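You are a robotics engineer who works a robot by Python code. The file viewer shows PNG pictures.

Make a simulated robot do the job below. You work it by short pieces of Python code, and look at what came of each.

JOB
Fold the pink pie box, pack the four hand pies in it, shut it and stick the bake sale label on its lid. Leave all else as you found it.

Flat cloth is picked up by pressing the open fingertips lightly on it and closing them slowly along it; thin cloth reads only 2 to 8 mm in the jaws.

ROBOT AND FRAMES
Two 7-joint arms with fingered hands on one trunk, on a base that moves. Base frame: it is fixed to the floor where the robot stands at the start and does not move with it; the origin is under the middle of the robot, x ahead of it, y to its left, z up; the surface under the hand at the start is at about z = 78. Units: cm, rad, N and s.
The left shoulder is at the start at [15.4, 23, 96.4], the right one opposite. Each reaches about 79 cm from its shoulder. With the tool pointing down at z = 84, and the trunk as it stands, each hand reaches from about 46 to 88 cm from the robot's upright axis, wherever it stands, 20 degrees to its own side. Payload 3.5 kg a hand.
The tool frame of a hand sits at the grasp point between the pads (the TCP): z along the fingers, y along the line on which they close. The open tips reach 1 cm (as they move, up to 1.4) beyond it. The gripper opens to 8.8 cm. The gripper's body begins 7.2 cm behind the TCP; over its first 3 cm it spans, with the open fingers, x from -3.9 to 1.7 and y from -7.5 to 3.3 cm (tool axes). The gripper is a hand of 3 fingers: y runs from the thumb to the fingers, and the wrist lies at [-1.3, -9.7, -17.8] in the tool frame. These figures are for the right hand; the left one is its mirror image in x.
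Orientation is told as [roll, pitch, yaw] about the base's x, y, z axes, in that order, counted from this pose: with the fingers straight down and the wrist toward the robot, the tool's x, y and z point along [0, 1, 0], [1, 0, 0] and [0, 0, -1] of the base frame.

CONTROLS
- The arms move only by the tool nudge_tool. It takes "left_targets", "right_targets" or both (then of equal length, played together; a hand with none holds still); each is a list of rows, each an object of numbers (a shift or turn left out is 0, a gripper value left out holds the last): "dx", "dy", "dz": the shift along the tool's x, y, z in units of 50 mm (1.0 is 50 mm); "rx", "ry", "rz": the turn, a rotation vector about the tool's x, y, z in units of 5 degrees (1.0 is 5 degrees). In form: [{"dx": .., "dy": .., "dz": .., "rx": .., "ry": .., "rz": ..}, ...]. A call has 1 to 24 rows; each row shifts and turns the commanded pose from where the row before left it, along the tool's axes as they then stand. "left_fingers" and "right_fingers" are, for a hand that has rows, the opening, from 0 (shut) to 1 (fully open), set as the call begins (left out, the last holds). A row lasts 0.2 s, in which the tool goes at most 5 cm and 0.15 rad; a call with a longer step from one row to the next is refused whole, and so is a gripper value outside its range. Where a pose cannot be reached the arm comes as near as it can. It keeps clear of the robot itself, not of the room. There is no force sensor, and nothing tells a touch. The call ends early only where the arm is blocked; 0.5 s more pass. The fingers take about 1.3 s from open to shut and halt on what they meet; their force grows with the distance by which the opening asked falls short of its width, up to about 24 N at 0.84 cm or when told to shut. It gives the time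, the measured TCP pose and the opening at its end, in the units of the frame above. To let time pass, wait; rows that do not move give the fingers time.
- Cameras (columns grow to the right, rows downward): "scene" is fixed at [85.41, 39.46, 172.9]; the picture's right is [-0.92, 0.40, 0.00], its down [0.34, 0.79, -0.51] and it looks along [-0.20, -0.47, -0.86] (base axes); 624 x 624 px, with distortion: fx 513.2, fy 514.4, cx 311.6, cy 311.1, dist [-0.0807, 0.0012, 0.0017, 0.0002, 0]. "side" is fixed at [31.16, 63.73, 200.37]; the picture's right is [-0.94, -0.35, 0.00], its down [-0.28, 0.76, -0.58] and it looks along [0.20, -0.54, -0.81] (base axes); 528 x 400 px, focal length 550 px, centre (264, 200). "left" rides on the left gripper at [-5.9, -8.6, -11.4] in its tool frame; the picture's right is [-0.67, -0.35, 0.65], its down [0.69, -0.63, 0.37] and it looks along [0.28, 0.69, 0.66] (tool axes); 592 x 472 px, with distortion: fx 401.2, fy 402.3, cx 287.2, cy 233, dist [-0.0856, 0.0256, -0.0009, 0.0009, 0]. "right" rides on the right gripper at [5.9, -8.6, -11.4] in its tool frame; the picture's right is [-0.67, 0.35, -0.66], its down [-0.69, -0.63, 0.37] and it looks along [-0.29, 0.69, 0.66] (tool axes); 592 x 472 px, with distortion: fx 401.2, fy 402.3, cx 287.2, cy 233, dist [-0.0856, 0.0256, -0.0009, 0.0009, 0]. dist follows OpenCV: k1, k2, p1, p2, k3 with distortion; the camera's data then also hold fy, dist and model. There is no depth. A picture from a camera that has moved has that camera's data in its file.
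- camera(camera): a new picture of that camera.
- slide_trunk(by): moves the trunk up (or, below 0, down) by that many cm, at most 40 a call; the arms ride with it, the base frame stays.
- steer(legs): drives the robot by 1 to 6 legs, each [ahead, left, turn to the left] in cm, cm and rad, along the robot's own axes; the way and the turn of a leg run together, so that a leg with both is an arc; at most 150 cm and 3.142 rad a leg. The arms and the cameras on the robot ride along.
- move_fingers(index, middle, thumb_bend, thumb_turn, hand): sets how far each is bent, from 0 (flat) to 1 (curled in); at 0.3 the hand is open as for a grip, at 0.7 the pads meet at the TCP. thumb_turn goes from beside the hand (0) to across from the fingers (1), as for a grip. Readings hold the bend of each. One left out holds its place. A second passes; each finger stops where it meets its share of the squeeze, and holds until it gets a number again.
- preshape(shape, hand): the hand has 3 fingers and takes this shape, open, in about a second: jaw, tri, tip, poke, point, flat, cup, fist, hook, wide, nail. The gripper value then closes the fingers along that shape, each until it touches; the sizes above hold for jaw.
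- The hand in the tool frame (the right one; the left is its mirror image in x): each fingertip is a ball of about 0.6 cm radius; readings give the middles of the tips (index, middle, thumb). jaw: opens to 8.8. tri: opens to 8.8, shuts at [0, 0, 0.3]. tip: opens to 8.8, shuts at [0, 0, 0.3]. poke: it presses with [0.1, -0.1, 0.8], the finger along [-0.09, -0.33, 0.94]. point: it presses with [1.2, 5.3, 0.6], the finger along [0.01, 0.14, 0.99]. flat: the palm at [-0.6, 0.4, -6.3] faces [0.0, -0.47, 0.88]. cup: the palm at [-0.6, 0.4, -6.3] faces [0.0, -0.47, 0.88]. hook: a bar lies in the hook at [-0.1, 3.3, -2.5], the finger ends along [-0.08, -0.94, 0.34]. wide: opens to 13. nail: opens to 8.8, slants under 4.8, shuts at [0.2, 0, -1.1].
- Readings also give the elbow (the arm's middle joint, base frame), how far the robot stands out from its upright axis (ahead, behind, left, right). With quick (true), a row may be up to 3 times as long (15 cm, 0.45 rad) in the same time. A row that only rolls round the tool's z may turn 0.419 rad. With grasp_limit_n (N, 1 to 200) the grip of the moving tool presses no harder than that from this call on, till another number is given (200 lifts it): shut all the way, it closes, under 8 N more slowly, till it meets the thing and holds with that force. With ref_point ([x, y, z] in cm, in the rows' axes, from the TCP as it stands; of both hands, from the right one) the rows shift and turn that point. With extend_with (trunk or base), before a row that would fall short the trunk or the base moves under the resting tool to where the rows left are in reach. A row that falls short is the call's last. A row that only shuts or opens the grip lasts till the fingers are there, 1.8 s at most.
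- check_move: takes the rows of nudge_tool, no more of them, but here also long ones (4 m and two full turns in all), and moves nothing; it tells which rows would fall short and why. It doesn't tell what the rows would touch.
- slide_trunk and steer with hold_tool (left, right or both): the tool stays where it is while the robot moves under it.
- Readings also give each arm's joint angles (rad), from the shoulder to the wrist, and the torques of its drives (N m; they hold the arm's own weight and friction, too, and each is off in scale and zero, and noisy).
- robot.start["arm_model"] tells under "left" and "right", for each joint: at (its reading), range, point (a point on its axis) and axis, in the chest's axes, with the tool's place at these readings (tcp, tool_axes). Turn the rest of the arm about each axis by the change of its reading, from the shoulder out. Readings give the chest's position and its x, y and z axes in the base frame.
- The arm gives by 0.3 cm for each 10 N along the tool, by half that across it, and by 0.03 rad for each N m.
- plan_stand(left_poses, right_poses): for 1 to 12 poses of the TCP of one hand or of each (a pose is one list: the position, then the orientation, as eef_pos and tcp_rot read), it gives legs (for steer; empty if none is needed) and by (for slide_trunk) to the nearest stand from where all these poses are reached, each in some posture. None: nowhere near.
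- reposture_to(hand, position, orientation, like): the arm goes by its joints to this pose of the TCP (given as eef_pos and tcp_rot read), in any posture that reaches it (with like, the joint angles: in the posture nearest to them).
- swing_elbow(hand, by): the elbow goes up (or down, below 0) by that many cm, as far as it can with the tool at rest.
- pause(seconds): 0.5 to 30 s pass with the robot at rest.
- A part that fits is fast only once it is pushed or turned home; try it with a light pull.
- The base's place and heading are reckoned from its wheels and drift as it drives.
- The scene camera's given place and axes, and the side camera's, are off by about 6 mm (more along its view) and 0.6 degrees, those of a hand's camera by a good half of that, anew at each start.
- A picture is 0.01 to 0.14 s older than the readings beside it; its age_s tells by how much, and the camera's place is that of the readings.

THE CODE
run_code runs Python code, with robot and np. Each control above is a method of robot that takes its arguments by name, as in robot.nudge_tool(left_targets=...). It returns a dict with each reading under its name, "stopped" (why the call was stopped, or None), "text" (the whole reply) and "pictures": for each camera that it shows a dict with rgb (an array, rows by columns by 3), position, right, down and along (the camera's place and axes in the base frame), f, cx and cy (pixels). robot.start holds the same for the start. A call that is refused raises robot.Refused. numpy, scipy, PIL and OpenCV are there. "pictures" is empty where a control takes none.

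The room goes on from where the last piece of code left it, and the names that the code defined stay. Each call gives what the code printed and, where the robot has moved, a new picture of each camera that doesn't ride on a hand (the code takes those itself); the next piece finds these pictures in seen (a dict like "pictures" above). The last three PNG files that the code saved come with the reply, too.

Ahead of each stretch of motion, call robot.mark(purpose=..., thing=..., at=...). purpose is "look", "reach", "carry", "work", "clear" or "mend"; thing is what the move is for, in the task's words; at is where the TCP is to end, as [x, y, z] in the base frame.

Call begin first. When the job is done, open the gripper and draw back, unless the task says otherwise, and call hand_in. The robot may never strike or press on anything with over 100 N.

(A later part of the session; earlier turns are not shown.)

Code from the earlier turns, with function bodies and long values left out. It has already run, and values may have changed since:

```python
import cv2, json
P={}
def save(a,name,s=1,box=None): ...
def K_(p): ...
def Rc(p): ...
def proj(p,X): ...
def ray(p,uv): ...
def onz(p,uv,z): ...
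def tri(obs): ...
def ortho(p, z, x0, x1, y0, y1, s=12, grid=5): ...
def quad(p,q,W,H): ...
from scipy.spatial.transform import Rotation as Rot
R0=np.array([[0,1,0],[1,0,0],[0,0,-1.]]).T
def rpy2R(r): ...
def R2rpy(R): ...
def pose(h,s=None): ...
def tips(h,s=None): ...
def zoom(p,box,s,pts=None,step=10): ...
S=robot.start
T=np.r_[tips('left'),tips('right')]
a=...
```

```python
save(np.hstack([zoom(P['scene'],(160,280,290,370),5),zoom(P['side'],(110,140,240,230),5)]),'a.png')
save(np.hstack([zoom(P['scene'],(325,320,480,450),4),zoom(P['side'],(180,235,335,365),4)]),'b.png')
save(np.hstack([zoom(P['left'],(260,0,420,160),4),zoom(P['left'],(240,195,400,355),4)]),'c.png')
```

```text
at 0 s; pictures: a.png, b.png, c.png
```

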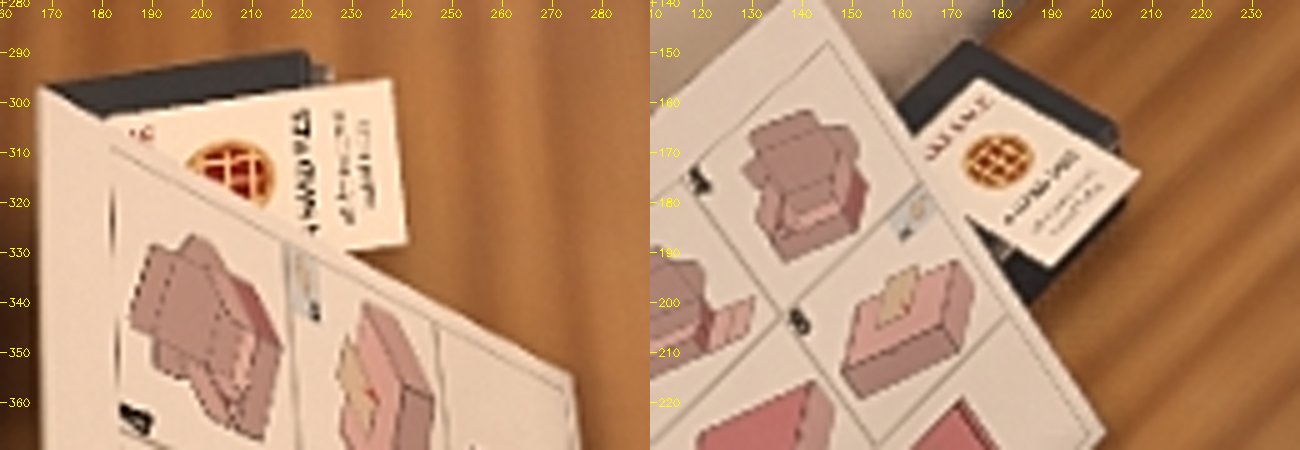

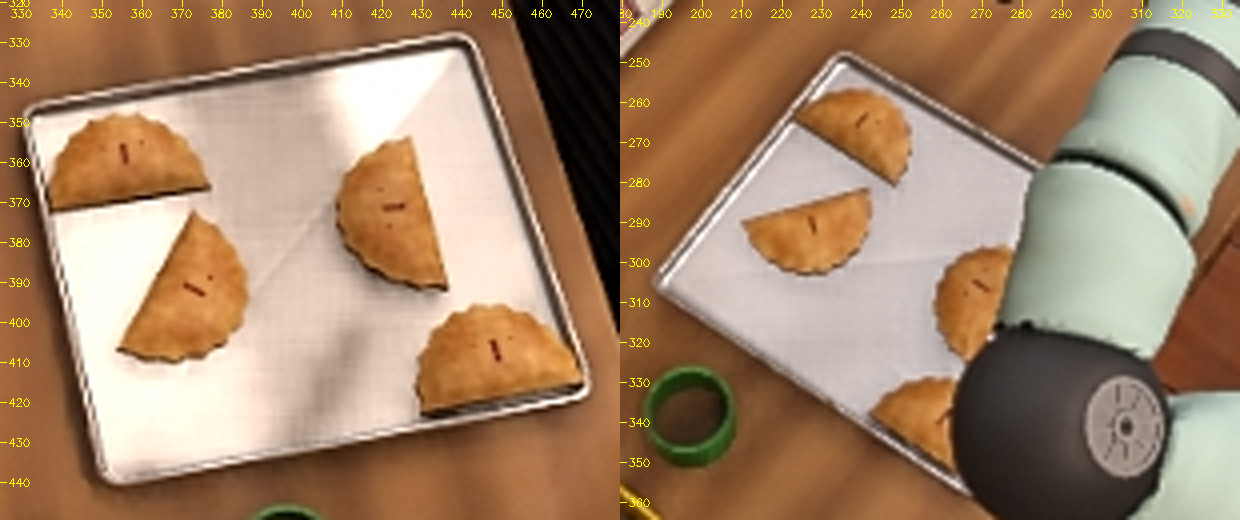

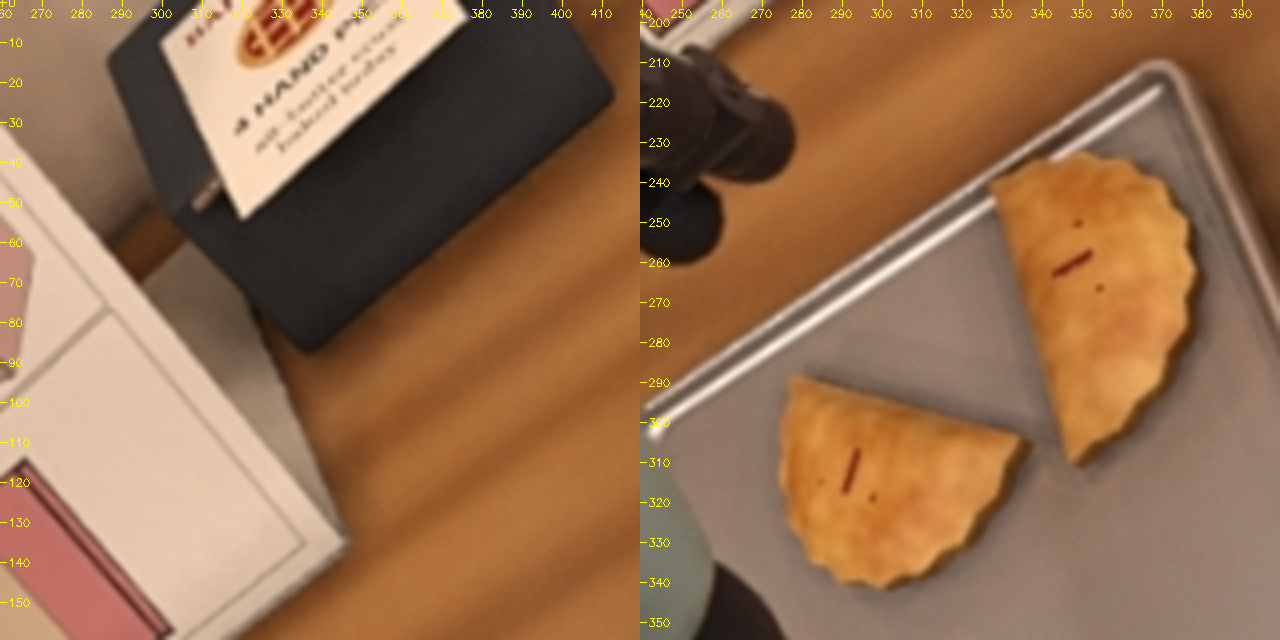

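```python
from scipy.optimize import least_squares
def o2uv(c,col,row): return proj(P[c],[95-row/13,0-col/13,78.2])[0]
OB={}
def add(n,**k):
    OB.setdefault(n,{}).update({c:np.array(v,float) for c,v in k.items()})
sc=dict(A=(208,538),B=(320,391),L1=(396,628),L2=(458,543),R1=(633,804),R2=(695,719),FL=(361,665),BL=(483,497),BR=(731,682),FR=(611,850),LT=(575,258),RA=(775,957),RB=(883,808),RT=(935,524),T2=(936,177))
sd=dict(B=(293,389),L1=(368,621),L2=(429,537),R1=(597,793),R2=(659,708),BL=(455,494),BR=(694,676),FR=(575,838),LT=(545,257),RA=(731,941),RB=(840,795),RT=(891,518),T2=(896,181))
rg=dict(A=(201,522),B=(311,373),L1=(386,611),L2=(450,525),R1=(623,788),FL=(352,649),BL=(476,482),LT=(570,237))
for c,d in (('scene',sc),('side',sd),('right',rg)):
    for n,v in d.items(): add(n,**{c:o2uv(c,*v)})
add('A',left=(562.2,160.3)); add('B',left=(535.2,29.9))
add('lab1',scene=(241.2,328.2),side=(188.5,193.2),left=(320.2,54.3))
add('lab2',scene=(237.6,295.2),side=(207.8,174.3))
add('lab3',side=(175,155),left=(299.3,10.5))
add('card',scene=(274.3,354.3),side=(201,226),left=(346.8,135.5))
add('p1',scene=(355.6,357.8),side=(240,264.8),left=(347.6,260.5))
add('p2',scene=(373.3,391.8),side=(227.6,290.5),left=(292.4,312.2))
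add('p3',scene=(423,371.2),side=(269.8,305.5))
add('p1a',scene=(377.2,366.3),side=(248.2,280.6),left=(348.5,309.5))
add('p2a',scene=(372.6,372),side=(241.5,281.3),left=(335.5,304))
add('p2b',scene=(353.8,406.7),side=(210.2,289.8),left=(277.8,288.3))
KN=[('scene',T[1],(404.2,290.7)),('scene',T[2],(450.3,267)),('scene',T[3],(356.6,93.3)),('scene',T[4],(353.2,90.2)),('scene',T[5],(398.5,79.8)),
('side',T[1],(275.5,233)),('side',T[3],(370.8,94.3)),('side',T[5],(411.9,102.3)),('left',T[0],(267,229)),('left',T[1],(249,249.3)),('right',T[3],(309.5,212.5)),('right',T[4],(328.3,234.3))]
def corr(p,c):
    q=dict(p); R=Rc(p)
    q['position']=p['position']+c[:3]@R
    R2=Rot.from_rotvec(c[3:]).as_matrix()@R
    q['right'],q['down'],q['along']=R2
    return q
cams=['scene','side','left','right']; names=list(OB)
X0=np.array([tri([(P[c],uv) for c,uv in OB[n].items()])[0] for n in names])
flat=[names.index(n) for n in ['L1','L2','R1','R2','FL','BL','BR','FR']]
def res(x):
    C={c:corr(P[c],x[6*i:6*i+6]) for i,c in enumerate(cams)}
    X=x[25:].reshape(-1,3); r=[]
    for n,Xi in zip(names,X):
        for c,uv in OB[n].items(): r+=list((proj(C[c],Xi)[0]-uv)/(0.4 if c in('scene','side') else 0.7))
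    for c,Xi,uv in KN: r+=list((proj(C[c],Xi)[0]-uv)/(0.8 if c in('scene','side') else 3))
    for i,c in enumerate(cams):
        k=1 if i<2 else .6
        r+=list(x[6*i:6*i+3]/(k*np.array([.4,.4,.7])))+list(x[6*i+3:6*i+6]/(k*0.008))
    r+=list((X[flat,2]-x[24])/0.03)
    return np.array(r)
so=least_squares(res,np.r_[np.zeros(24),78.2,X0.ravel()])
print(so.cost, so.x[24]); print(so.x[:24].reshape(4,6).round(4))
cov=np.linalg.inv(so.jac.T@so.jac); print(np.sqrt(np.diag(cov))[24:28])
XB=dict(zip(names,so.x[25:].reshape(-1,3)))
for n in names: print(n,XB[n].round(2))
CC={c:so.x[6*i:6*i+6] for i,c in enumerate(cams)}
C0={c:corr(P[c],CC[c]) for c in cams}
for c,Xi,uv in KN: print(c,(proj(C0[c],Xi)[0]-uv).round(1))
```

```text
620.9161232979677 77.99046537966852
[[ 4.5040e-01 -3.8800e-01  5.4360e-01  7.4000e-03  8.2000e-03 -2.0000e-04]
 [-1.5160e+00  3.6130e-01  7.8050e-01 -9.8000e-03 -1.1200e-02  8.7000e-03]
 [ 5.1360e-01  4.4370e-01 -2.1642e+00 -2.1200e-02  1.8800e-02 -1.9300e-02]
 [-3.8800e-01  1.5140e-01  5.9790e-01  6.0000e-03  8.0000e-04  8.9000e-03]]
[0.16467022 0.10397087 0.10610005 0.18282761]
A [ 54.2  -16.    77.71]
B [ 65.45 -24.54  78.05]
L1 [ 47.56 -30.05  77.99]
L2 [ 54.06 -34.84  77.99]
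R1 [ 34.26 -48.08  77.99]
R2 [ 40.81 -52.82  77.99]
FL [ 44.68 -27.47  77.99]
BL [ 57.42 -36.81  77.98]
BR [ 43.48 -55.61  77.99]
FR [ 30.8  -46.38  77.99]
LT [ 75.78 -43.85  77.93]
RA [ 22.89 -58.5   78.25]
RB [ 34.2  -66.76  78.32]
RT [ 55.68 -70.89  78.16]
T2 [ 82.07 -72.06  77.31]
lab1 [79.35 -9.93 85.77]
lab2 [ 77.38 -17.49  84.89]
lab3 [ 85.05 -13.66  89.72]
card [74.66 -5.43 78.79]
p1 [60.27  2.65 80.29]
p2 [60.31 10.48 80.6 ]
p3 [49.46 10.44 80.3 ]
p1a [56.87  5.61 79.28]
p2a [58.29  6.41 79.4 ]
p2b [64.76 11.36 79.71]
scene [-0.8  0.8]
scene [-0.3  0.5]
scene [0.5 0.6]
scene [0.5 0.7]
scene [0.7 0.3]
side [ 0.5 -0.5]
side [ 2.  -0.6]
side [1.8 0. ]
left [ 1.5 -2.3]
left [ 2.  -3.9]
right [-0.3 -0.9]
right [-2.3 -1.8]
at 0 s; pictures: none, as the robot has not moved
```

```python
del OB['lab3']
names=list(OB)
X0=np.array([tri([(P[c],uv) for c,uv in OB[n].items()])[0] for n in names])
flat=[names.index(n) for n in ['L1','L2','R1','R2','FL','BL','BR','FR']]
so=least_squares(res,np.r_[np.zeros(24),78.2,X0.ravel()])
print(so.cost, so.x[24]); print(so.x[:24].reshape(4,6).round(4))
XB=dict(zip(names,so.x[25:].reshape(-1,3)))
CC={c:so.x[6*i:6*i+6] for i,c in enumerate(cams)}
C0={c:corr(P[c],CC[c]) for c in cams}
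for n in names: print(n,XB[n].round(2),[(proj(C0[c],XB[n])[0]-uv).round(1).tolist() for c,uv in OB[n].items()])
for c,Xi,uv in KN: print(c,(proj(C0[c],Xi)[0]-uv).round(1))
cen=np.mean([XB[n] for n in ['L1','L2','R1','R2']],0)
d=(XB['L1']+XB['L2']-XB['R1']-XB['R2']); yaw0=np.arctan2(-d[0],d[1]); print(cen,np.degrees(yaw0))
def Rz(a): return Rot.from_euler('z',a).as_matrix()
def orthoF(p,o,yaw,z,x0,x1,y0,y1,s=12,grid=5):
    q=dict(p); R=Rz(yaw); q['position']=(p['position']-o)@R
    for k in('right','down','along'): q[k]=np.array(p[k])@R
    return ortho(q,z,x0,x1,y0,y1,s,grid)
save(orthoF(C0['scene'],cen,yaw0,0,-18,40,-30,30,s=18),'a.png')
save(orthoF(C0['right'],cen,yaw0,0,-12,34,-16,30,s=24,grid=2),'b.png')
print(onz(C0['scene'],[(275,48),(203,56),(567,42),(535,20)],0))
```

```text
16.739996816705258 78.39200992774273
[[-1.112e-01 -1.560e-02  6.623e-01  4.600e-03  3.100e-03 -3.100e-03]
 [-7.470e-02 -1.285e-01 -9.430e-02 -7.400e-03 -1.200e-03  1.000e-03]
 [ 7.650e-02 -7.310e-02 -7.398e-01 -3.100e-03 -1.500e-03 -3.100e-03]
 [-3.603e-01  1.775e-01  3.026e-01 -1.500e-03  1.900e-03  3.000e-04]]
A [ 54.39 -15.57  78.27] [[-0.1, -0.1], [-0.1, -0.0], [0.0, 0.0]]
B [ 65.57 -23.94  78.46] [[0.2, 0.1], [-0.2, -0.3], [0.2, -0.2], [0.3, 0.2]]
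L1 [ 47.58 -29.67  78.4 ] [[0.1, 0.1], [-0.2, 0.2], [0.1, 0.3]]
L2 [ 54.06 -34.46  78.4 ] [[-0.2, -0.0], [-0.0, 0.1], [-0.2, 0.2]]
R1 [ 34.25 -47.58  78.39] [[0.0, 0.0], [0.0, -0.0], [0.0, -0.0]]
R2 [ 40.76 -52.34  78.39] [[-0.3, 0.0], [0.2, 0.2]]
FL [ 44.74 -27.07  78.39] [[0.1, -0.1], [0.1, -0.1]]
BL [ 57.42 -36.43  78.39] [[0.3, -0.3], [-0.2, 0.2], [0.3, -0.3]]
BR [ 43.41 -55.12  78.39] [[0.2, -0.2], [-0.3, -0.0]]
FR [ 30.78 -45.88  78.39] [[0.0, 0.1], [0.0, -0.1]]
LT [ 75.7  -43.42  78.5 ] [[-0.1, -0.2], [0.0, 0.1], [-0.3, -0.1]]
RA [ 22.81 -58.01  78.53] [[0.1, 0.3], [0.1, -0.3]]
RB [ 34.1  -66.22  78.66] [[-0.0, -0.0], [-0.0, 0.0]]
RT [ 55.54 -70.28  78.65] [[0.0, 0.1], [0.0, -0.1]]
T2 [ 81.8  -71.12  78.22] [[-0.0, -0.0], [-0.0, 0.1]]
lab1 [79.35 -9.74 85.46] [[-0.2, 0.5], [0.7, -0.2], [-0.3, -0.3]]
lab2 [ 77.42 -17.3   85.31] [[0.0, 0.1], [0.0, -0.1]]
card [74.67 -5.38 78.5 ] [[-0.0, 0.1], [0.1, 0.1], [-0.1, -0.1]]
p1 [60.34  2.56 80.03] [[0.2, 0.1], [-0.1, -0.3], [0.1, 0.0]]
p2 [60.39 10.3  80.04] [[-0.1, -0.1], [0.1, 0.2], [-0.1, -0.1]]
p3 [49.53 10.43 80.08] [[-0.0, -0.2], [-0.1, 0.2]]
p1a [56.98  5.47 78.95] [[-0.2, -0.1], [0.0, -0.1], [-0.1, 0.3]]
p2a [58.38  6.26 79.01] [[-0.1, 0.1], [0.3, 0.0], [-0.1, -0.1]]
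p2b [64.84 11.18 79.05] [[0.2, -0.3], [-0.5, 0.1], [0.2, 0.1]]
scene [-0.2 -0.1]
scene [ 0.1 -0.5]
scene [0.1 0.1]
scene [0.1 0.3]
scene [ 0.1 -0. ]
side [-0.4  0. ]
side [ 0.3 -0.4]
side [ 0.  -0.1]
left [ 0.6 -0.3]
left [-0.6 -1.1]
right [-0.9  1.6]
right [-3.   0.3]
[ 44.16480874 -41.01268758  78.39502766] -36.66512541082317
[[  -5.33984157 -223.90494246    0.        ]
 [  34.97138441 -234.04738849    0.        ]
 [-170.30589358 -164.53473746    0.        ]
 [-166.82892959 -191.53782806    0.        ]]
at 0 s; pictures: a.png, b.png
```

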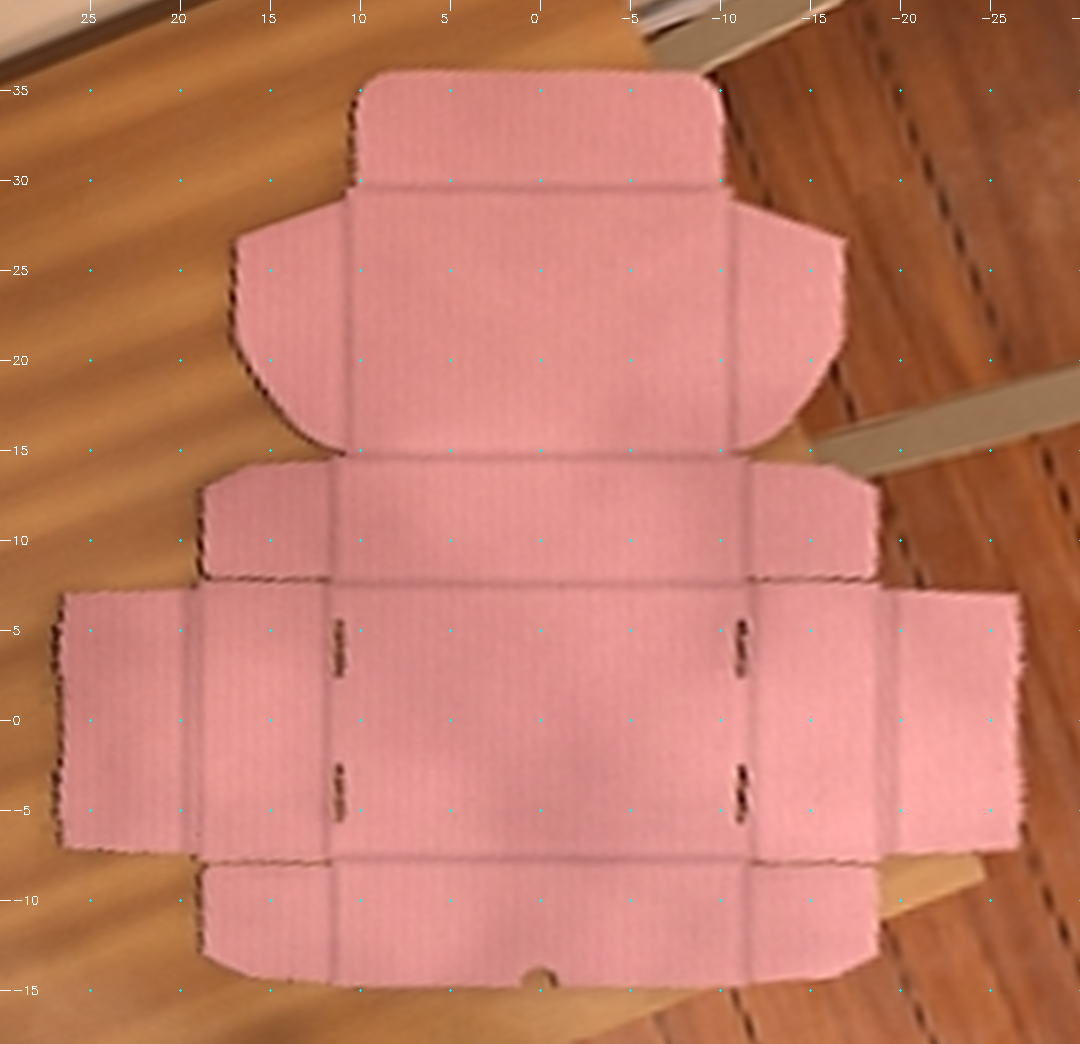

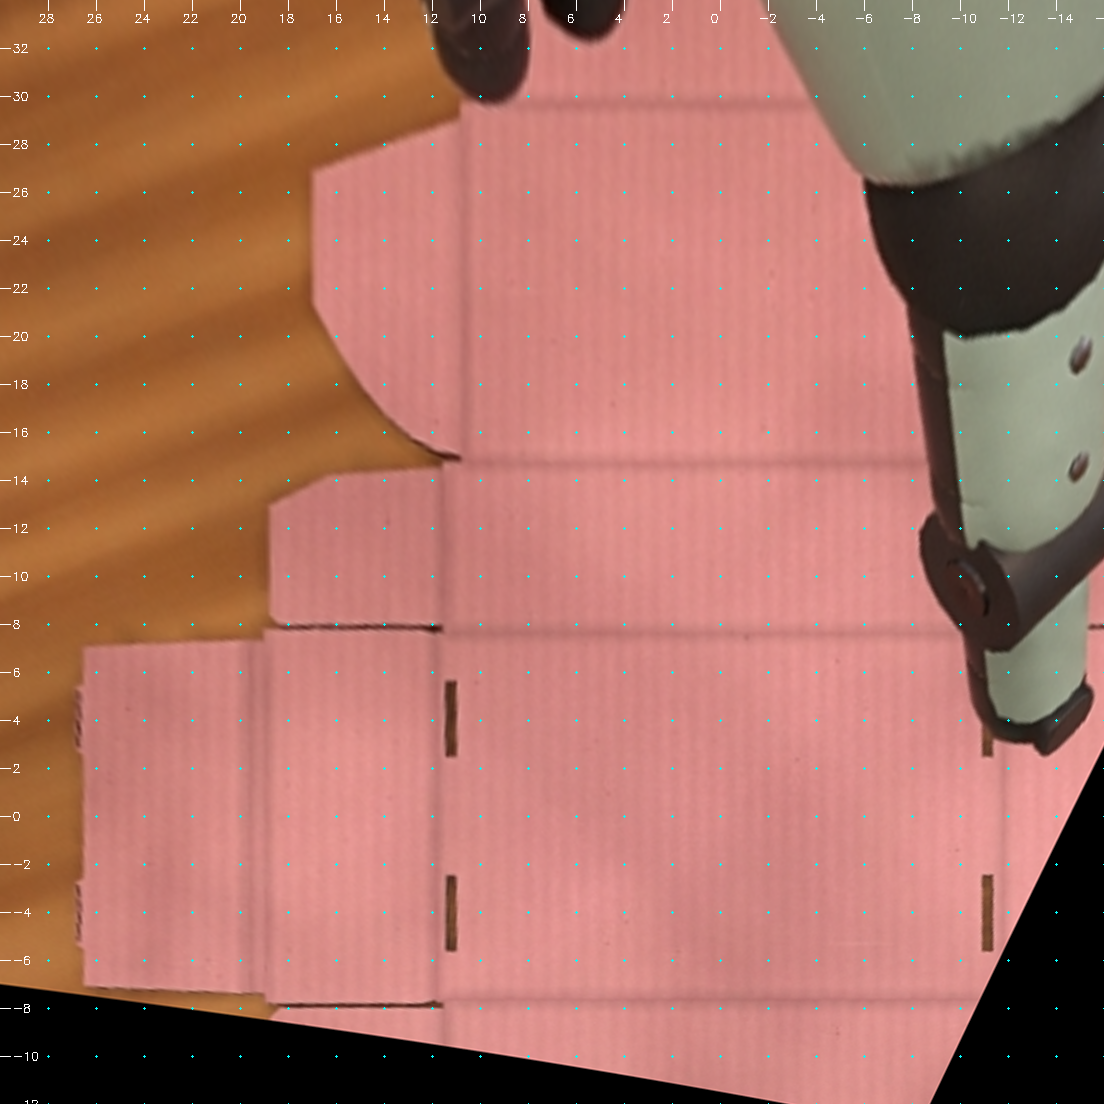

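```python
pr,Rr=pose('right')
J=dict(iM=((371,60),(385,76)),mM=((365,55),(384.5,70)),iP=((363.5,78.5),(376,87)),mP=((352.5,72.5),(371.5,79)),iD=((359,88),(372.5,91)),tB=((395,48),(407,76)),tM=((396,65),(409,90)),tI=((398,74),(411,98)))
for n,(a,b) in J.items():
    X,e=tri([(C0['scene'],np.array(a)),(C0['side'],np.array(b))]); print(n,((X-pr)@Rr).round(1),e)
AM=robot.start['arm_model']
def fk(h,q,full=False):
    m=AM[h]; R=np.eye(3); t=np.zeros(3); pts=[];axs=[]
    for i in range(7):
        a=np.array(m['axis'][i]); a=a/np.linalg.norm(a); p=np.array(m['point'][i])
        pts.append(R@p+t); axs.append(R@a)
        Ri=Rot.from_rotvec(a*(q[i]-m['at'][i])).as_matrix()
        t=R@(p-Ri@p)+t; R=R@Ri
    p=R@np.array(m['tcp'])+t; Rt=R@np.array(m['tool_axes']).T
    return (p,Rt,np.array(pts),np.array(axs)) if full else (p,Rt)
def chest(s=None):
    s=s or S; return np.array(s['chest position']),np.array(s['chest axes']).T
for h in('left','right'):
    c,Rch=chest(); p,R,pts,ax=fk(h,S[h+'_joint angles'],True); print(c+Rch@p,R2rpy(Rch@R)); print((c+pts@Rch.T).round(1))
save(np.hstack([zoom(P['scene'],(335,0,535,200),3),zoom(P['side'],(328,0,528,200),3)]),'a.png')
save(np.hstack([zoom(P['scene'],(390,110,624,460),3),zoom(P['side'],(240,50,474,400),3)]),'b.png')
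```

```text
iM [ 1.1  2.6 -6.9] [array([0.2, 0.8]), array([ 0.1, -0.6])]
mM [-0.5  3.2 -7.2] [array([0.2, 0.5]), array([ 0.1, -0.4])]
iP [ 1.4  4.1 -3.4] [array([0.3, 1. ]), array([ 0.2, -0.8])]
mP [-0.3  5.7 -4.1] [array([0.4, 1.3]), array([ 0.2, -1. ])]
iD [ 0.9  4.7 -1.3] [array([0.1, 0.2]), array([ 0. , -0.2])]
tB [ 1.2 -2.3 -8.4] [array([0.1, 0.3]), array([ 0. , -0.2])]
tM [ 0.5 -3.6 -3.9] [array([0.1, 0.4]), array([ 0.1, -0.4])]
tI [ 0.2 -4.5 -1.5] [array([0.1, 0.4]), array([ 0.1, -0.4])]
[46.29965755  0.5417856  97.94942225] [ 8.00303424e-04 -2.84677565e-03  1.65874921e-05]
[[ 12.9  17.4  93.7]
 [ 15.3  23.1  96.4]
 [ 22.2  26.1 101.4]
 [ 38.8  30.4 114. ]
 [ 39.6  21.  115.8]
 [ 36.6   1.8 115.7]
 [ 39.9   1.8 111.3]]
[ 36.16788322 -39.66580602 107.20752047] [ 0.00040383 -0.00257858 -0.00108001]
[[ 12.9 -17.2  93.7]
 [ 15.5 -23.3  94.7]
 [ 10.9 -30.   98.7]
 [  2.4 -45.8 110.1]
 [  9.7 -45.6 116.2]
 [ 26.4 -40.9 125. ]
 [ 29.8 -40.9 120.6]]
at 0 s; pictures: a.png, b.png
```

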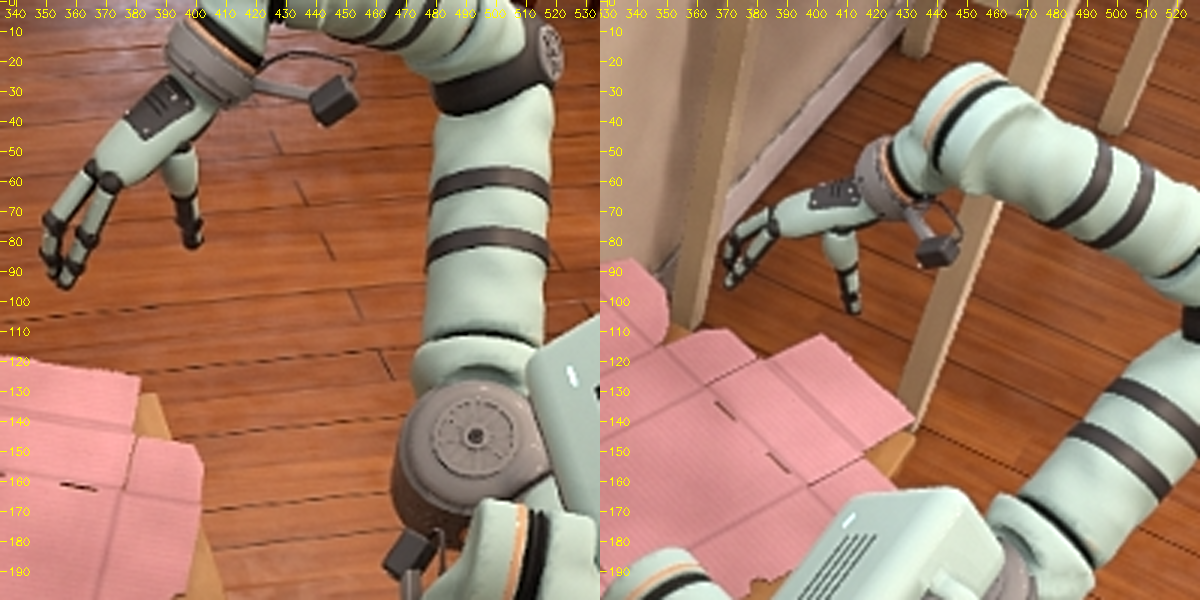

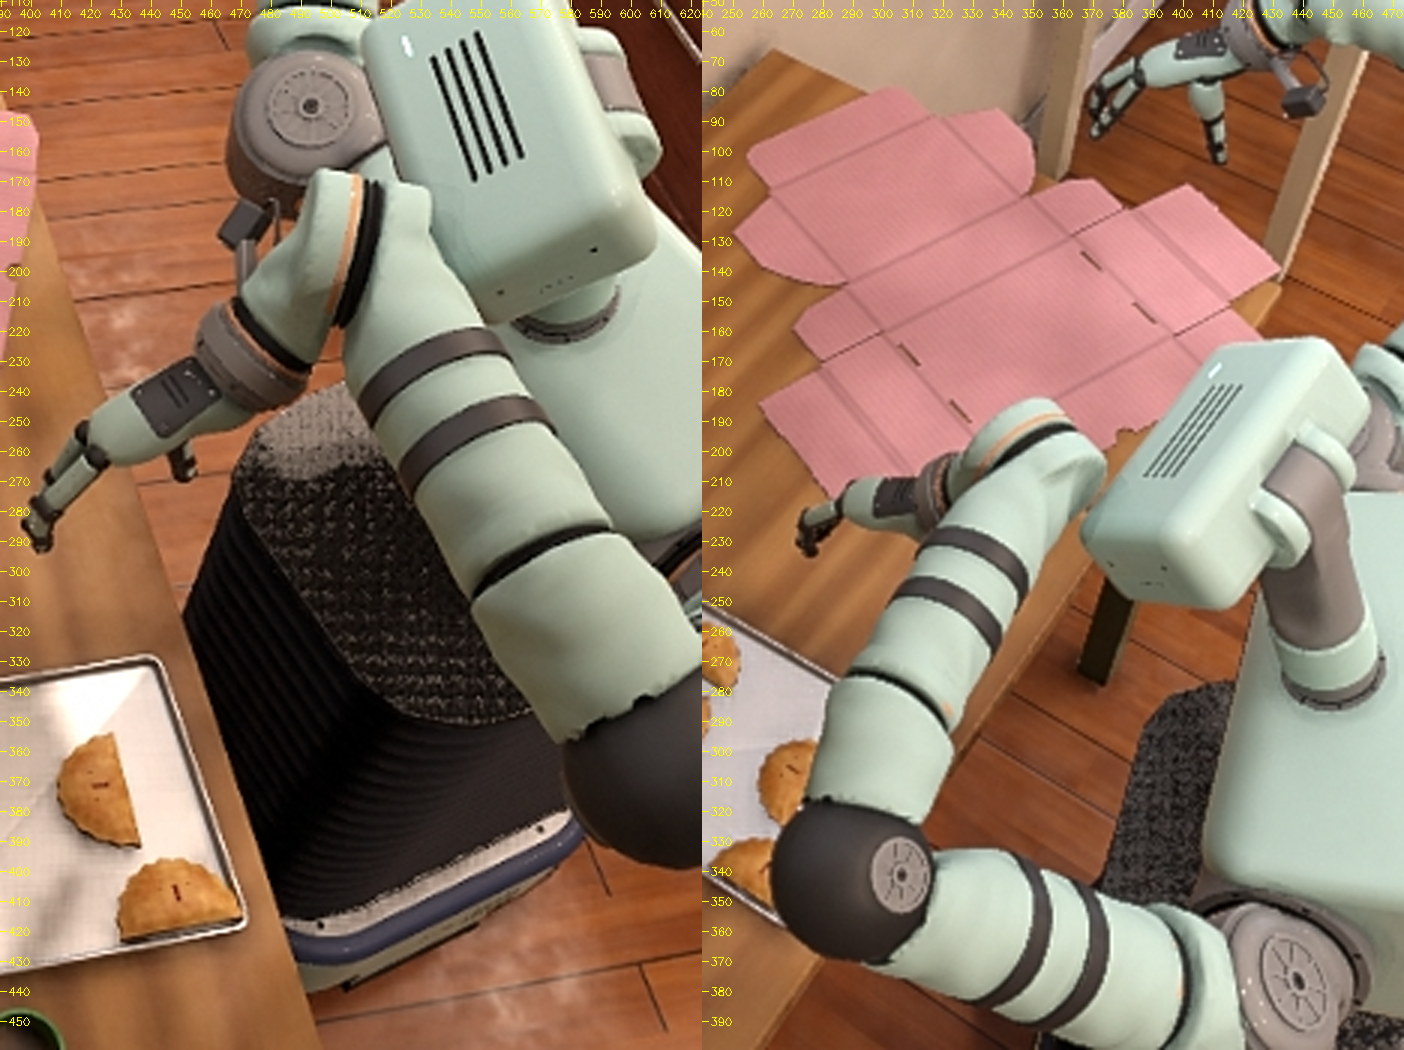

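```python
def rv2R(v):
    t=np.linalg.norm(v)
    if t<1e-12: return np.eye(3)
    k=v/t; K=np.array([[0,-k[2],k[1]],[k[2],0,-k[0]],[-k[1],k[0],0]])
    return np.eye(3)+np.sin(t)*K+(1-np.cos(t))*K@K
def R2rv(R): return Rot.from_matrix(R).as_rotvec()
AMn={h:dict(a=np.array(AM[h]['axis'])/np.linalg.norm(AM[h]['axis'],axis=1,keepdims=True),p=np.array(AM[h]['point']),at=np.array(AM[h]['at']),rg=np.array(AM[h]['range']),tcp=np.array(AM[h]['tcp']),T=np.array(AM[h]['tool_axes']).T) for h in('left','right')}
def fk(h,q):
    m=AMn[h]; R=np.eye(3); t=np.zeros(3); pts=np.zeros((7,3));axs=np.zeros((7,3))
    for i in range(7):
        pts[i]=R@m['p'][i]+t; axs[i]=R@m['a'][i]
        Ri=rv2R(m['a'][i]*(q[i]-m['at'][i])); t=R@(m['p'][i]-Ri@m['p'][i])+t; R=R@Ri
    return R@m['tcp']+t,R@m['T'],pts,axs
def ik(h,p,R,q0,ch,n=80,center=0.05):
    c,Rch=ch; p=(p-c)@Rch; R=Rch.T@R; q=np.array(q0,float); rg=AMn[h]['rg']; mid=rg.mean(1); half=(rg[:,1]-rg[:,0])/2
    for it in range(n):
        pp,RR,pts,axs=fk(h,q)
        e=np.r_[(p-pp)/20,R2rv(R@RR.T)]
        Jm=np.r_[np.cross(axs,pp-pts).T/20,axs.T]
        u=(q-mid)/half; g=-np.sign(u)*np.abs(u)**7/half
        w=np.where(np.abs(u)>0.985,0.05,1.)
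        Jw=Jm*w; Ji=w[:,None]*(Jw.T@np.linalg.inv(Jw@Jw.T+1e-4*np.eye(6)))
        Jp=np.linalg.pinv(Jm)
        dq=Ji@e+(np.eye(7)-Jp@Jm)@g*(center*4 if it<n-8 else 0)
        dq*=min(1,0.25/(np.abs(dq).max()+1e-9)); q=np.clip(q+dq,rg[:,0],rg[:,1])
    pp,RR,pts,axs=fk(h,q)
    return q,np.linalg.norm(p-pp),np.linalg.norm(R2rv(R@RR.T)),c+pts@Rch.T
un=lambda v:np.array(v,float)/np.linalg.norm(v)
FT=un([0,.88,.47]); NT=np.cross([1,0,0],FT)*-1   # finger direction, back-of-hand normal (tool frame)
def Rflat(f,n):
    f=un(f); n=un(np.array(n,float)-f*(f@np.array(n,float)))
    return np.c_[f,n,np.cross(f,n)]@np.c_[FT,NT,np.cross(FT,NT)].T
def Rbox(yaw=0,pitch=0,roll=0):
    return Rz(np.radians(yaw))@Rot.from_euler('y',np.radians(pitch)).as_matrix()@Rot.from_euler('x',np.radians(roll)).as_matrix()@R0
tf=np.array([0,9,-1.7])
def seqR():
    L=[]
    for tip,f,n in [((14,-22,-2),(0,1,.15),(0,0,1)),((14,-12,-1),(0,1,.18),(0,0,1)),((12.5,-7,4),(-.15,1,.05),(-.4,0,1)),((8.3,-7,6),(-.25,1,-.25),(-.7,0,1)),((5.5,-7,6),(-.2,1,-.35),(-.8,0,1)),
       ((10,-30,10),(0,1,-.2),(0,0,1)),((-16,-12,2),(.4,1,0),(0,0,1)),((-13,-7,-1),(.5,1,.1),(0,0,1)),((-5,-4,5),(.6,1,-.3),(0,0,1)),((-9,-16,4),(.3,1,-.4),(0,0,1)),((9,-16,4),(-.1,1,-.4),(0,0,1)),((0,-19,-1),(0,1,.1),(0,0,1)),((0,-8,11),(0,1,-.4),(0,0,1))]:
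        R=Rflat(f,n); L.append((np.array(tip)-R@tf,R))
    L.append((np.array([0,-11.5,3.]),Rbox(90))); return L
def seqL():
    return [(np.array([0,5,10.]),Rbox(-50)),(np.array([1,5,.6]),Rbox(-60)),(np.array([0,5,.6]),Rbox(-90,0,-25)),(np.array([0,5,.6]),Rbox(-90))]
ch=chest()
for D in(52,58):
  for h,sq in(('right',seqR()),('left',seqL())):
    q=np.array(S[h+'_joint angles']); print(D,h)
    pp,RR=pose(h)
    for p,R in sq:
        p=p+[D,0,78.4]
        for t in(.33,.66,1):
            q,e1,e2,pts=ik(h,pp+(p-pp)*t,rv2R(R2rv(R@RR.T)*t)@RR,q,ch,30)
        pp,RR=p,R
        print(q.round(2),round(e1,1),round(e2,2),'elbow',(pts[3]-[D,0,78.4]).round(0),'wrist',(pts[5]-[D,0,78.4]).round(0))
```

```text
52 right
[ 1.5   0.72  0.03  0.11  2.52 -2.39 -1.01] 0.2 0.0 elbow [-10. -35.   9.] wrist [ 15. -47.  -0.]
[ 1.69  0.58  0.26  0.03  2.12 -2.21 -1.21] 6.0 0.18 elbow [ -7. -30.  13.] wrist [ 20. -37.   5.]
[ 2.    0.56  0.16  0.03  2.03 -2.15 -1.58] 14.3 0.4 elbow [ -7. -26.  22.] wrist [ 22. -30.  21.]
[ 2.97  0.53 -0.04  0.03  1.66 -2.29 -1.76] 53.7 1.21 elbow [-23. -20.  45.] wrist [ -5. -19.  68.]
[ 2.97  0.66  0.01  0.03  1.4  -2.17 -1.7 ] 53.5 0.98 elbow [-23. -25.  45.] wrist [ -6. -26.  68.]
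[ 1.95  0.99  0.41  0.03  1.91 -2.77 -0.7 ] 6.2 0.14 elbow [-12. -39.  24.] wrist [ 13. -54.  26.]
[ 2.97 -0.38 -0.22  0.03  2.86 -2.86 -0.44] 53.6 2.01 elbow [-29.   3.  33.] wrist [-18.  26.  45.]
[ 1.31  1.75  2.57  0.03  2.86 -2.86  3.  ] 78.5 2.08 elbow [-33. -53.  21.] wrist [-25. -80.  27.]
[ 1.09  1.79  2.57  0.03  2.86 -2.86  3.  ] 76.2 2.25 elbow [-35. -53.  21.] wrist [-28. -80.  27.]
[ 0.86  1.68  2.57  0.03  2.86 -2.86  3.  ] 62.6 2.45 elbow [-34. -54.  19.] wrist [-27. -81.  21.]
[ 1.49  0.78  2.57  0.03  2.86 -2.86  3.  ] 37.4 2.6 elbow [-13. -39.   6.] wrist [ 12. -51.  -2.]
[ 1.47  0.37  2.57  0.03  2.86 -2.86  3.  ] 23.5 2.93 elbow [-11. -28.   0.] wrist [ 14. -30. -13.]
[ 1.37  0.64  2.57  0.03  2.86 -2.86  3.  ] 39.2 2.83 elbow [-14. -37.   1.] wrist [ 11. -46. -11.]
[ 1.15  0.76  2.57  0.03  2.86 -2.86  3.  ] 51.0 2.92 elbow [-19. -41.  -1.] wrist [  1. -55. -16.]
52 left
[ 1.78  1.06 -0.84  2.08  1.91 -1.59  1.05] 0.0 0.0 elbow [-11.  40.  18.] wrist [-5. 13. 28.]
[ 1.51  1.   -0.84  2.06  1.73 -1.43  0.71] 0.0 0.0 elbow [-12.  40.  11.] wrist [-3. 14. 18.]
[ 1.53  0.81 -0.8   1.54  2.53 -1.79  0.15] 0.0 0.0 elbow [-10.  36.   9.] wrist [ 9. 15. 16.]
[ 1.43  0.87 -0.68  1.89  2.09 -1.63  0.12] 0.0 0.0 elbow [-11.  38.   8.] wrist [ 1. 15. 18.]
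58 right
[ 1.57  0.69 -0.31  0.06  2.82 -2.39 -0.99] 6.4 0.05 elbow [-14. -33.  10.] wrist [ 11. -44.   1.]
[ 1.61  0.55 -0.33  0.06  2.7  -2.13 -1.12] 3.2 0.03 elbow [-13. -28.  10.] wrist [ 13. -36.   1.]
[ 1.77  0.51  0.02  0.06  2.17 -2.   -1.45] 0.0 0.0 elbow [-12. -27.  14.] wrist [ 15. -31.   8.]
[ 2.09  0.53  0.05  0.03  1.86 -2.07 -1.73] 10.7 0.27 elbow [-13. -25.  24.] wrist [ 16. -27.  26.]
[ 2.84  0.55 -0.04  0.03  1.62 -2.12 -1.91] 48.9 1.07 elbow [-26. -21.  43.] wrist [ -5. -20.  64.]
[ 1.71  0.83  0.98  0.32  1.43 -2.74 -0.65] 5.1 0.17 elbow [-16. -38.  16.] wrist [  7. -54.  18.]
[ 0.3   0.41  0.44  2.47  2.14 -1.91  0.01] 0.0 0.0 elbow [-45. -37. -12.] wrist [-24. -35.   7.]
[ 0.26  0.26  0.2   2.43  1.76 -1.65 -0.2 ] 0.0 0.0 elbow [-46. -32. -14.] wrist [-23. -29.   2.]
[ 0.88  0.76 -0.09  2.34  1.74 -1.79  0.61] 0.0 0.0 elbow [-27. -41.  -4.] wrist [-15. -23.  16.]
[ 0.62  1.12  0.2   2.16  2.3  -1.78  0.07] 0.0 0.0 elbow [-34. -50.   3.] wrist [-14. -36.  18.]
[ 1.55  0.81 -0.35  0.8   2.46 -2.28 -0.54] 0.0 0.0 elbow [-16. -36.  11.] wrist [ 12. -36.  18.]
[ 0.89  0.75  0.1   1.27  2.6  -2.07 -0.63] 0.0 0.0 elbow [-27. -41.  -3.] wrist [  1. -43.   2.]
[ 1.39  0.98 -0.32  1.59  2.48 -2.   -0.04] 0.0 0.0 elbow [-19. -41.   9.] wrist [  1. -28.  25.]
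[ 1.41  0.88 -0.49  1.64  2.27 -1.89 -0.02] 0.0 0.0 elbow [-18. -39.   8.] wrist [  1. -21.  21.]
58 left
[ 1.77  0.97 -0.83  1.84  1.9  -1.6   0.86] 0.0 0.0 elbow [-16.  38.  17.] wrist [-5. 13. 28.]
[ 1.54  0.91 -0.82  1.8   1.77 -1.44  0.52] 0.0 0.0 elbow [-17.  38.  11.] wrist [-3. 14. 18.]
[ 1.6   0.66 -0.74  1.18  2.56 -1.99  0.08] 0.0 0.0 elbow [-14.  31.  10.] wrist [ 9. 15. 16.]
[ 1.46  0.74 -0.6   1.61  2.11 -1.78  0.01] 0.0 0.0 elbow [-16.  35.   7.] wrist [ 1. 15. 18.]
at 0 s; pictures: none, as the robot has not moved
```

```python
def ik(h,p,R,q0,ch,n=40,wl=0.003):
    c,Rch=ch; p=(p-c)@Rch; R=Rch.T@R; rg=AMn[h]['rg'].copy(); rg[3,0]=0.2
    q0=np.clip(q0,rg[:,0]+1e-3,rg[:,1]-1e-3); mid=rg.mean(1); half=(rg[:,1]-rg[:,0])/2
    def f(q):
        pp,RR,pts,axs=fk(h,q); u=(q-mid)/half
        return np.r_[(pp-p)/20,R2rv(RR@R.T),0.003*(q-q0),wl*u**5]
    def jac(q):
        pp,RR,pts,axs=fk(h,q); u=(q-mid)/half
        return np.r_[np.cross(axs,pp-pts).T/20,axs.T,0.003*np.eye(7),np.diag(wl*5*u**4/half)]
    s=least_squares(f,q0,jac,bounds=(rg[:,0],rg[:,1]),max_nfev=n); q=s.x
    pp,RR,pts,axs=fk(h,q)
    return q,np.linalg.norm(p-pp),np.linalg.norm(R2rv(R@RR.T)),c+pts@Rch.T
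def seqL():
    return [(np.array([0,5,10.]),Rbox(-50)),(np.array([1,5,.6]),Rbox(-60)),(np.array([0,5,.6]),Rbox(-90,0,25)),(np.array([0,5,.6]),Rbox(-90))]
for D,Yo in((52,0),(54,4)):
  for h,sq in(('right',seqR()),('left',seqL())):
    q=np.array(S[h+'_joint angles']); print(D,h)
    pp,RR=pose(h); o=np.array([D,Yo,78.4])
    for p,R in sq:
        p=p+o
        for t in(.25,.5,.75,1):
            q,e1,e2,pts=ik(h,pp+(p-pp)*t,rv2R(R2rv(R@RR.T)*t)@RR,q,ch,30)
        pp,RR=p,R
        print(q.round(2),round(e1,1),round(e2,2),'elbow',(pts[3]-o).round(0),'wrist',(pts[5]-o).round(0))
```

```text
52 right
[ 1.44  0.74 -0.2   0.21  2.74 -2.33 -1.  ] 0.1 0.0 elbow [-10. -35.   7.] wrist [ 15. -47.  -0.]
[ 1.21  0.5   0.2   0.83  2.34 -2.15 -0.73] 0.0 0.0 elbow [-13. -32.  -1.] wrist [ 15. -37.   0.]
[ 1.26  0.44  0.19  1.09  2.21 -2.11 -0.87] 0.0 0.0 elbow [-12. -30.  -0.] wrist [ 15. -31.   8.]
[ 1.27  0.6   0.    1.38  2.24 -2.11 -0.87] 0.0 0.0 elbow [-12. -34.   2.] wrist [ 12. -29.  17.]
[ 1.2   0.7  -0.06  1.62  2.2  -1.98 -0.84] 0.0 0.0 elbow [-14. -37.   1.] wrist [  7. -28.  19.]
[ 1.36  1.05 -0.03  0.84  2.86 -2.64 -0.28] 0.2 0.02 elbow [-15. -44.  11.] wrist [ 11. -52.  20.]
[-0.68  1.63  0.55  2.51  2.86 -0.39 -1.56] 1.1 0.05 elbow [-41. -54.  20.] wrist [-22. -36.   7.]
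[ 0.    0.84 -0.    2.51  1.71 -0.86 -0.47] 1.1 0.05 elbow [-45. -46.  -4.] wrist [-21. -30.   1.]
[ 0.8   0.67 -0.01  2.51  1.85 -2.    0.77] 0.7 0.03 elbow [-23. -39.  -6.] wrist [-14. -24.  16.]
[ 0.36  1.2   0.4   2.36  2.33 -1.64  0.05] 0.0 0.0 elbow [-34. -52.   4.] wrist [-14. -36.  18.]
[ 1.31  0.96 -0.3   1.27  2.55 -2.18 -0.38] 0.0 0.0 elbow [-14. -42.   8.] wrist [ 12. -36.  18.]
[ 0.67  0.77  0.17  1.57  2.61 -2.   -0.58] 0.0 0.0 elbow [-27. -43.  -5.] wrist [  1. -43.   2.]
[ 1.25  1.06 -0.23  1.87  2.5  -1.93  0.07] 0.0 0.0 elbow [-16. -44.   8.] wrist [  1. -28.  25.]
[ 1.3   0.96 -0.44  1.92  2.27 -1.84  0.12] 0.0 0.0 elbow [-14. -41.   7.] wrist [  1. -21.  21.]
52 left
[ 1.79  1.07 -0.86  2.08  1.91 -1.58  1.04] 0.0 0.0 elbow [-11.  40.  19.] wrist [-5. 13. 28.]
[ 1.53  1.01 -0.86  2.06  1.72 -1.41  0.71] 0.0 0.0 elbow [-12.  40.  12.] wrist [-3. 14. 18.]
[ 1.42  1.02 -0.79  2.21  1.59 -1.34  0.11] 0.0 0.0 elbow [-13.  42.  10.] wrist [-6. 15. 17.]
[ 1.52  0.96 -0.83  1.9   2.11 -1.46  0.05] 0.0 0.0 elbow [-11.  39.  11.] wrist [ 1. 15. 18.]
54 right
[ 1.49  0.68 -0.3   0.2   2.73 -2.19 -1.08] 0.2 0.01 elbow [-11. -37.   8.] wrist [ 15. -46.  -0.]
[ 1.3   0.45  0.15  0.71  2.26 -2.04 -0.83] 0.0 0.0 elbow [-13. -34.   1.] wrist [ 15. -37.   0.]
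[ 1.35  0.38  0.17  0.96  2.1  -2.02 -0.96] 0.0 0.0 elbow [-13. -31.   1.] wrist [ 15. -31.   8.]
[ 1.35  0.5  -0.01  1.28  2.13 -2.08 -0.9 ] 0.0 0.0 elbow [-13. -34.   2.] wrist [ 12. -29.  17.]
[ 1.28  0.59 -0.1   1.53  2.09 -1.98 -0.84] 0.0 0.0 elbow [-14. -37.   2.] wrist [  7. -28.  19.]
[ 1.43  1.03 -0.21  0.83  2.8  -2.44 -0.41] 0.0 0.0 elbow [-15. -46.  12.] wrist [ 11. -53.  20.]
[ 0.    1.53  0.    2.51  2.26 -0.4  -0.89] 1.7 0.09 elbow [-39. -58.  13.] wrist [-21. -37.   6.]
[ 0.16  0.36 -0.    2.51  1.58 -1.39 -0.23] 0.8 0.04 elbow [-45. -38. -13.] wrist [-22. -30.   1.]
[ 0.89  0.46 -0.11  2.48  1.74 -2.18  0.87] 0.0 0.0 elbow [-23. -37.  -8.] wrist [-15. -23.  16.]
[ 0.65  0.93  0.24  2.37  2.28 -1.97  0.37] 0.0 0.0 elbow [-29. -50.  -2.] wrist [-14. -36.  18.]
[ 1.38  0.81 -0.25  1.2   2.44 -2.23 -0.31] 0.0 0.0 elbow [-14. -42.   7.] wrist [ 12. -36.  18.]
[ 0.75  0.67  0.14  1.56  2.5  -1.98 -0.53] 0.0 0.0 elbow [-26. -44.  -6.] wrist [  1. -43.   2.]
[ 1.35  0.93 -0.3   1.8   2.41 -1.95  0.12] 0.0 0.0 elbow [-15. -45.   8.] wrist [  1. -28.  25.]
[ 1.39  0.82 -0.49  1.81  2.19 -1.86  0.15] 0.0 0.0 elbow [-13. -41.   7.] wrist [  1. -21.  21.]
54 left
[ 1.72  1.17 -0.81  2.04  1.96 -1.54  0.88] 0.0 0.0 elbow [-15.  39.  18.] wrist [-5. 13. 28.]
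[ 1.47  1.1  -0.8   2.01  1.8  -1.38  0.55] 0.0 0.0 elbow [-16.  39.  12.] wrist [-3. 14. 18.]
[ 1.34  1.11 -0.7   2.16  1.69 -1.29 -0.07] 0.0 0.0 elbow [-17.  40.  10.] wrist [-6. 15. 17.]
[ 1.48  1.03 -0.78  1.84  2.2  -1.51 -0.08] 0.0 0.0 elbow [-15.  37.  11.] wrist [ 1. 15. 18.]
at 0 s; pictures: none, as the robot has not moved
```

```python
LOG=[]
def upd(r):
    global S
    S=r; LOG.append(r)
    if r.get('stopped'): print('STOPPED:',r['stopped'])
    return r
robot.mark(purpose='reach',thing='pink pie box blank',at=[31.2,-40.4,97.8])
r=upd(robot.steer(legs=[[-2.08,-14.24,-0.645]]))
print(r['text'])
def snap(cs=('scene','side','left','right')):
    d={c:robot.camera(camera=c)['pictures'][c] for c in cs}; d['S']=S; SN.append(d); return d
SN=[dict(P,S=robot.start)]
Q=snap()
save(np.hstack([Q['left']['rgb'],Q['right']['rgb']]),'a.png',1.25)
```

```text
time: 2.5
left_eef_pos: [30.94, -40.74, 97.82]
left_tcp_rot: [0.004, 0.001, -0.643]
left_width: 8.75
left_shape: jaw
left_bend: [0.3, 0.3, 0.3, 0.97]
left_fingertips: [[-0.48, 4.86, 0.16], [0.99, 5.0, 0.24], [-0.08, -5.03, 0.05]]
left_joint angles: [2.546, 0.895, -1.292, 2.037, 2.292, -2.046, 2.384]
left_joint torques: [13.84, 3.54, 6.77, -1.92, -0.12, -0.16, 0.0]
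left_elbow: [42.67, -12.01, 114.09]
right_eef_pos: [-1.11, -66.91, 106.97]
right_tcp_rot: [0.004, 0.003, -0.642]
right_width: 8.77
right_shape: jaw
right_bend: [0.3, 0.3, 0.3, 0.97]
right_fingertips: [[0.51, 4.95, 0.18], [-0.83, 5.04, 0.36], [-0.01, -5.0, 0.09]]
right_joint angles: [1.613, 2.569, -0.557, 1.995, 2.806, -1.693, 0.763]
right_joint torques: [-1.52, 3.33, 3.84, -2.92, -0.05, 0.25, 0.01]
right_elbow: [-32.13, -51.29, 110.33]
trunk travel left (down, up): [-5.4, 40.1]
robot x, y, heading: [-6.78, -12.9, -0.646]
stands out: [53.1, 26.4, 35.6, 53.4]
chest position: [0.9, -18.98, 95.21]
chest axes: [[0.7311, -0.5447, -0.4109], [0.5981, 0.8014, 0.0017], [0.3283, -0.247, 0.9117]]
at 3 s; pictures: scene, side, a.png
```

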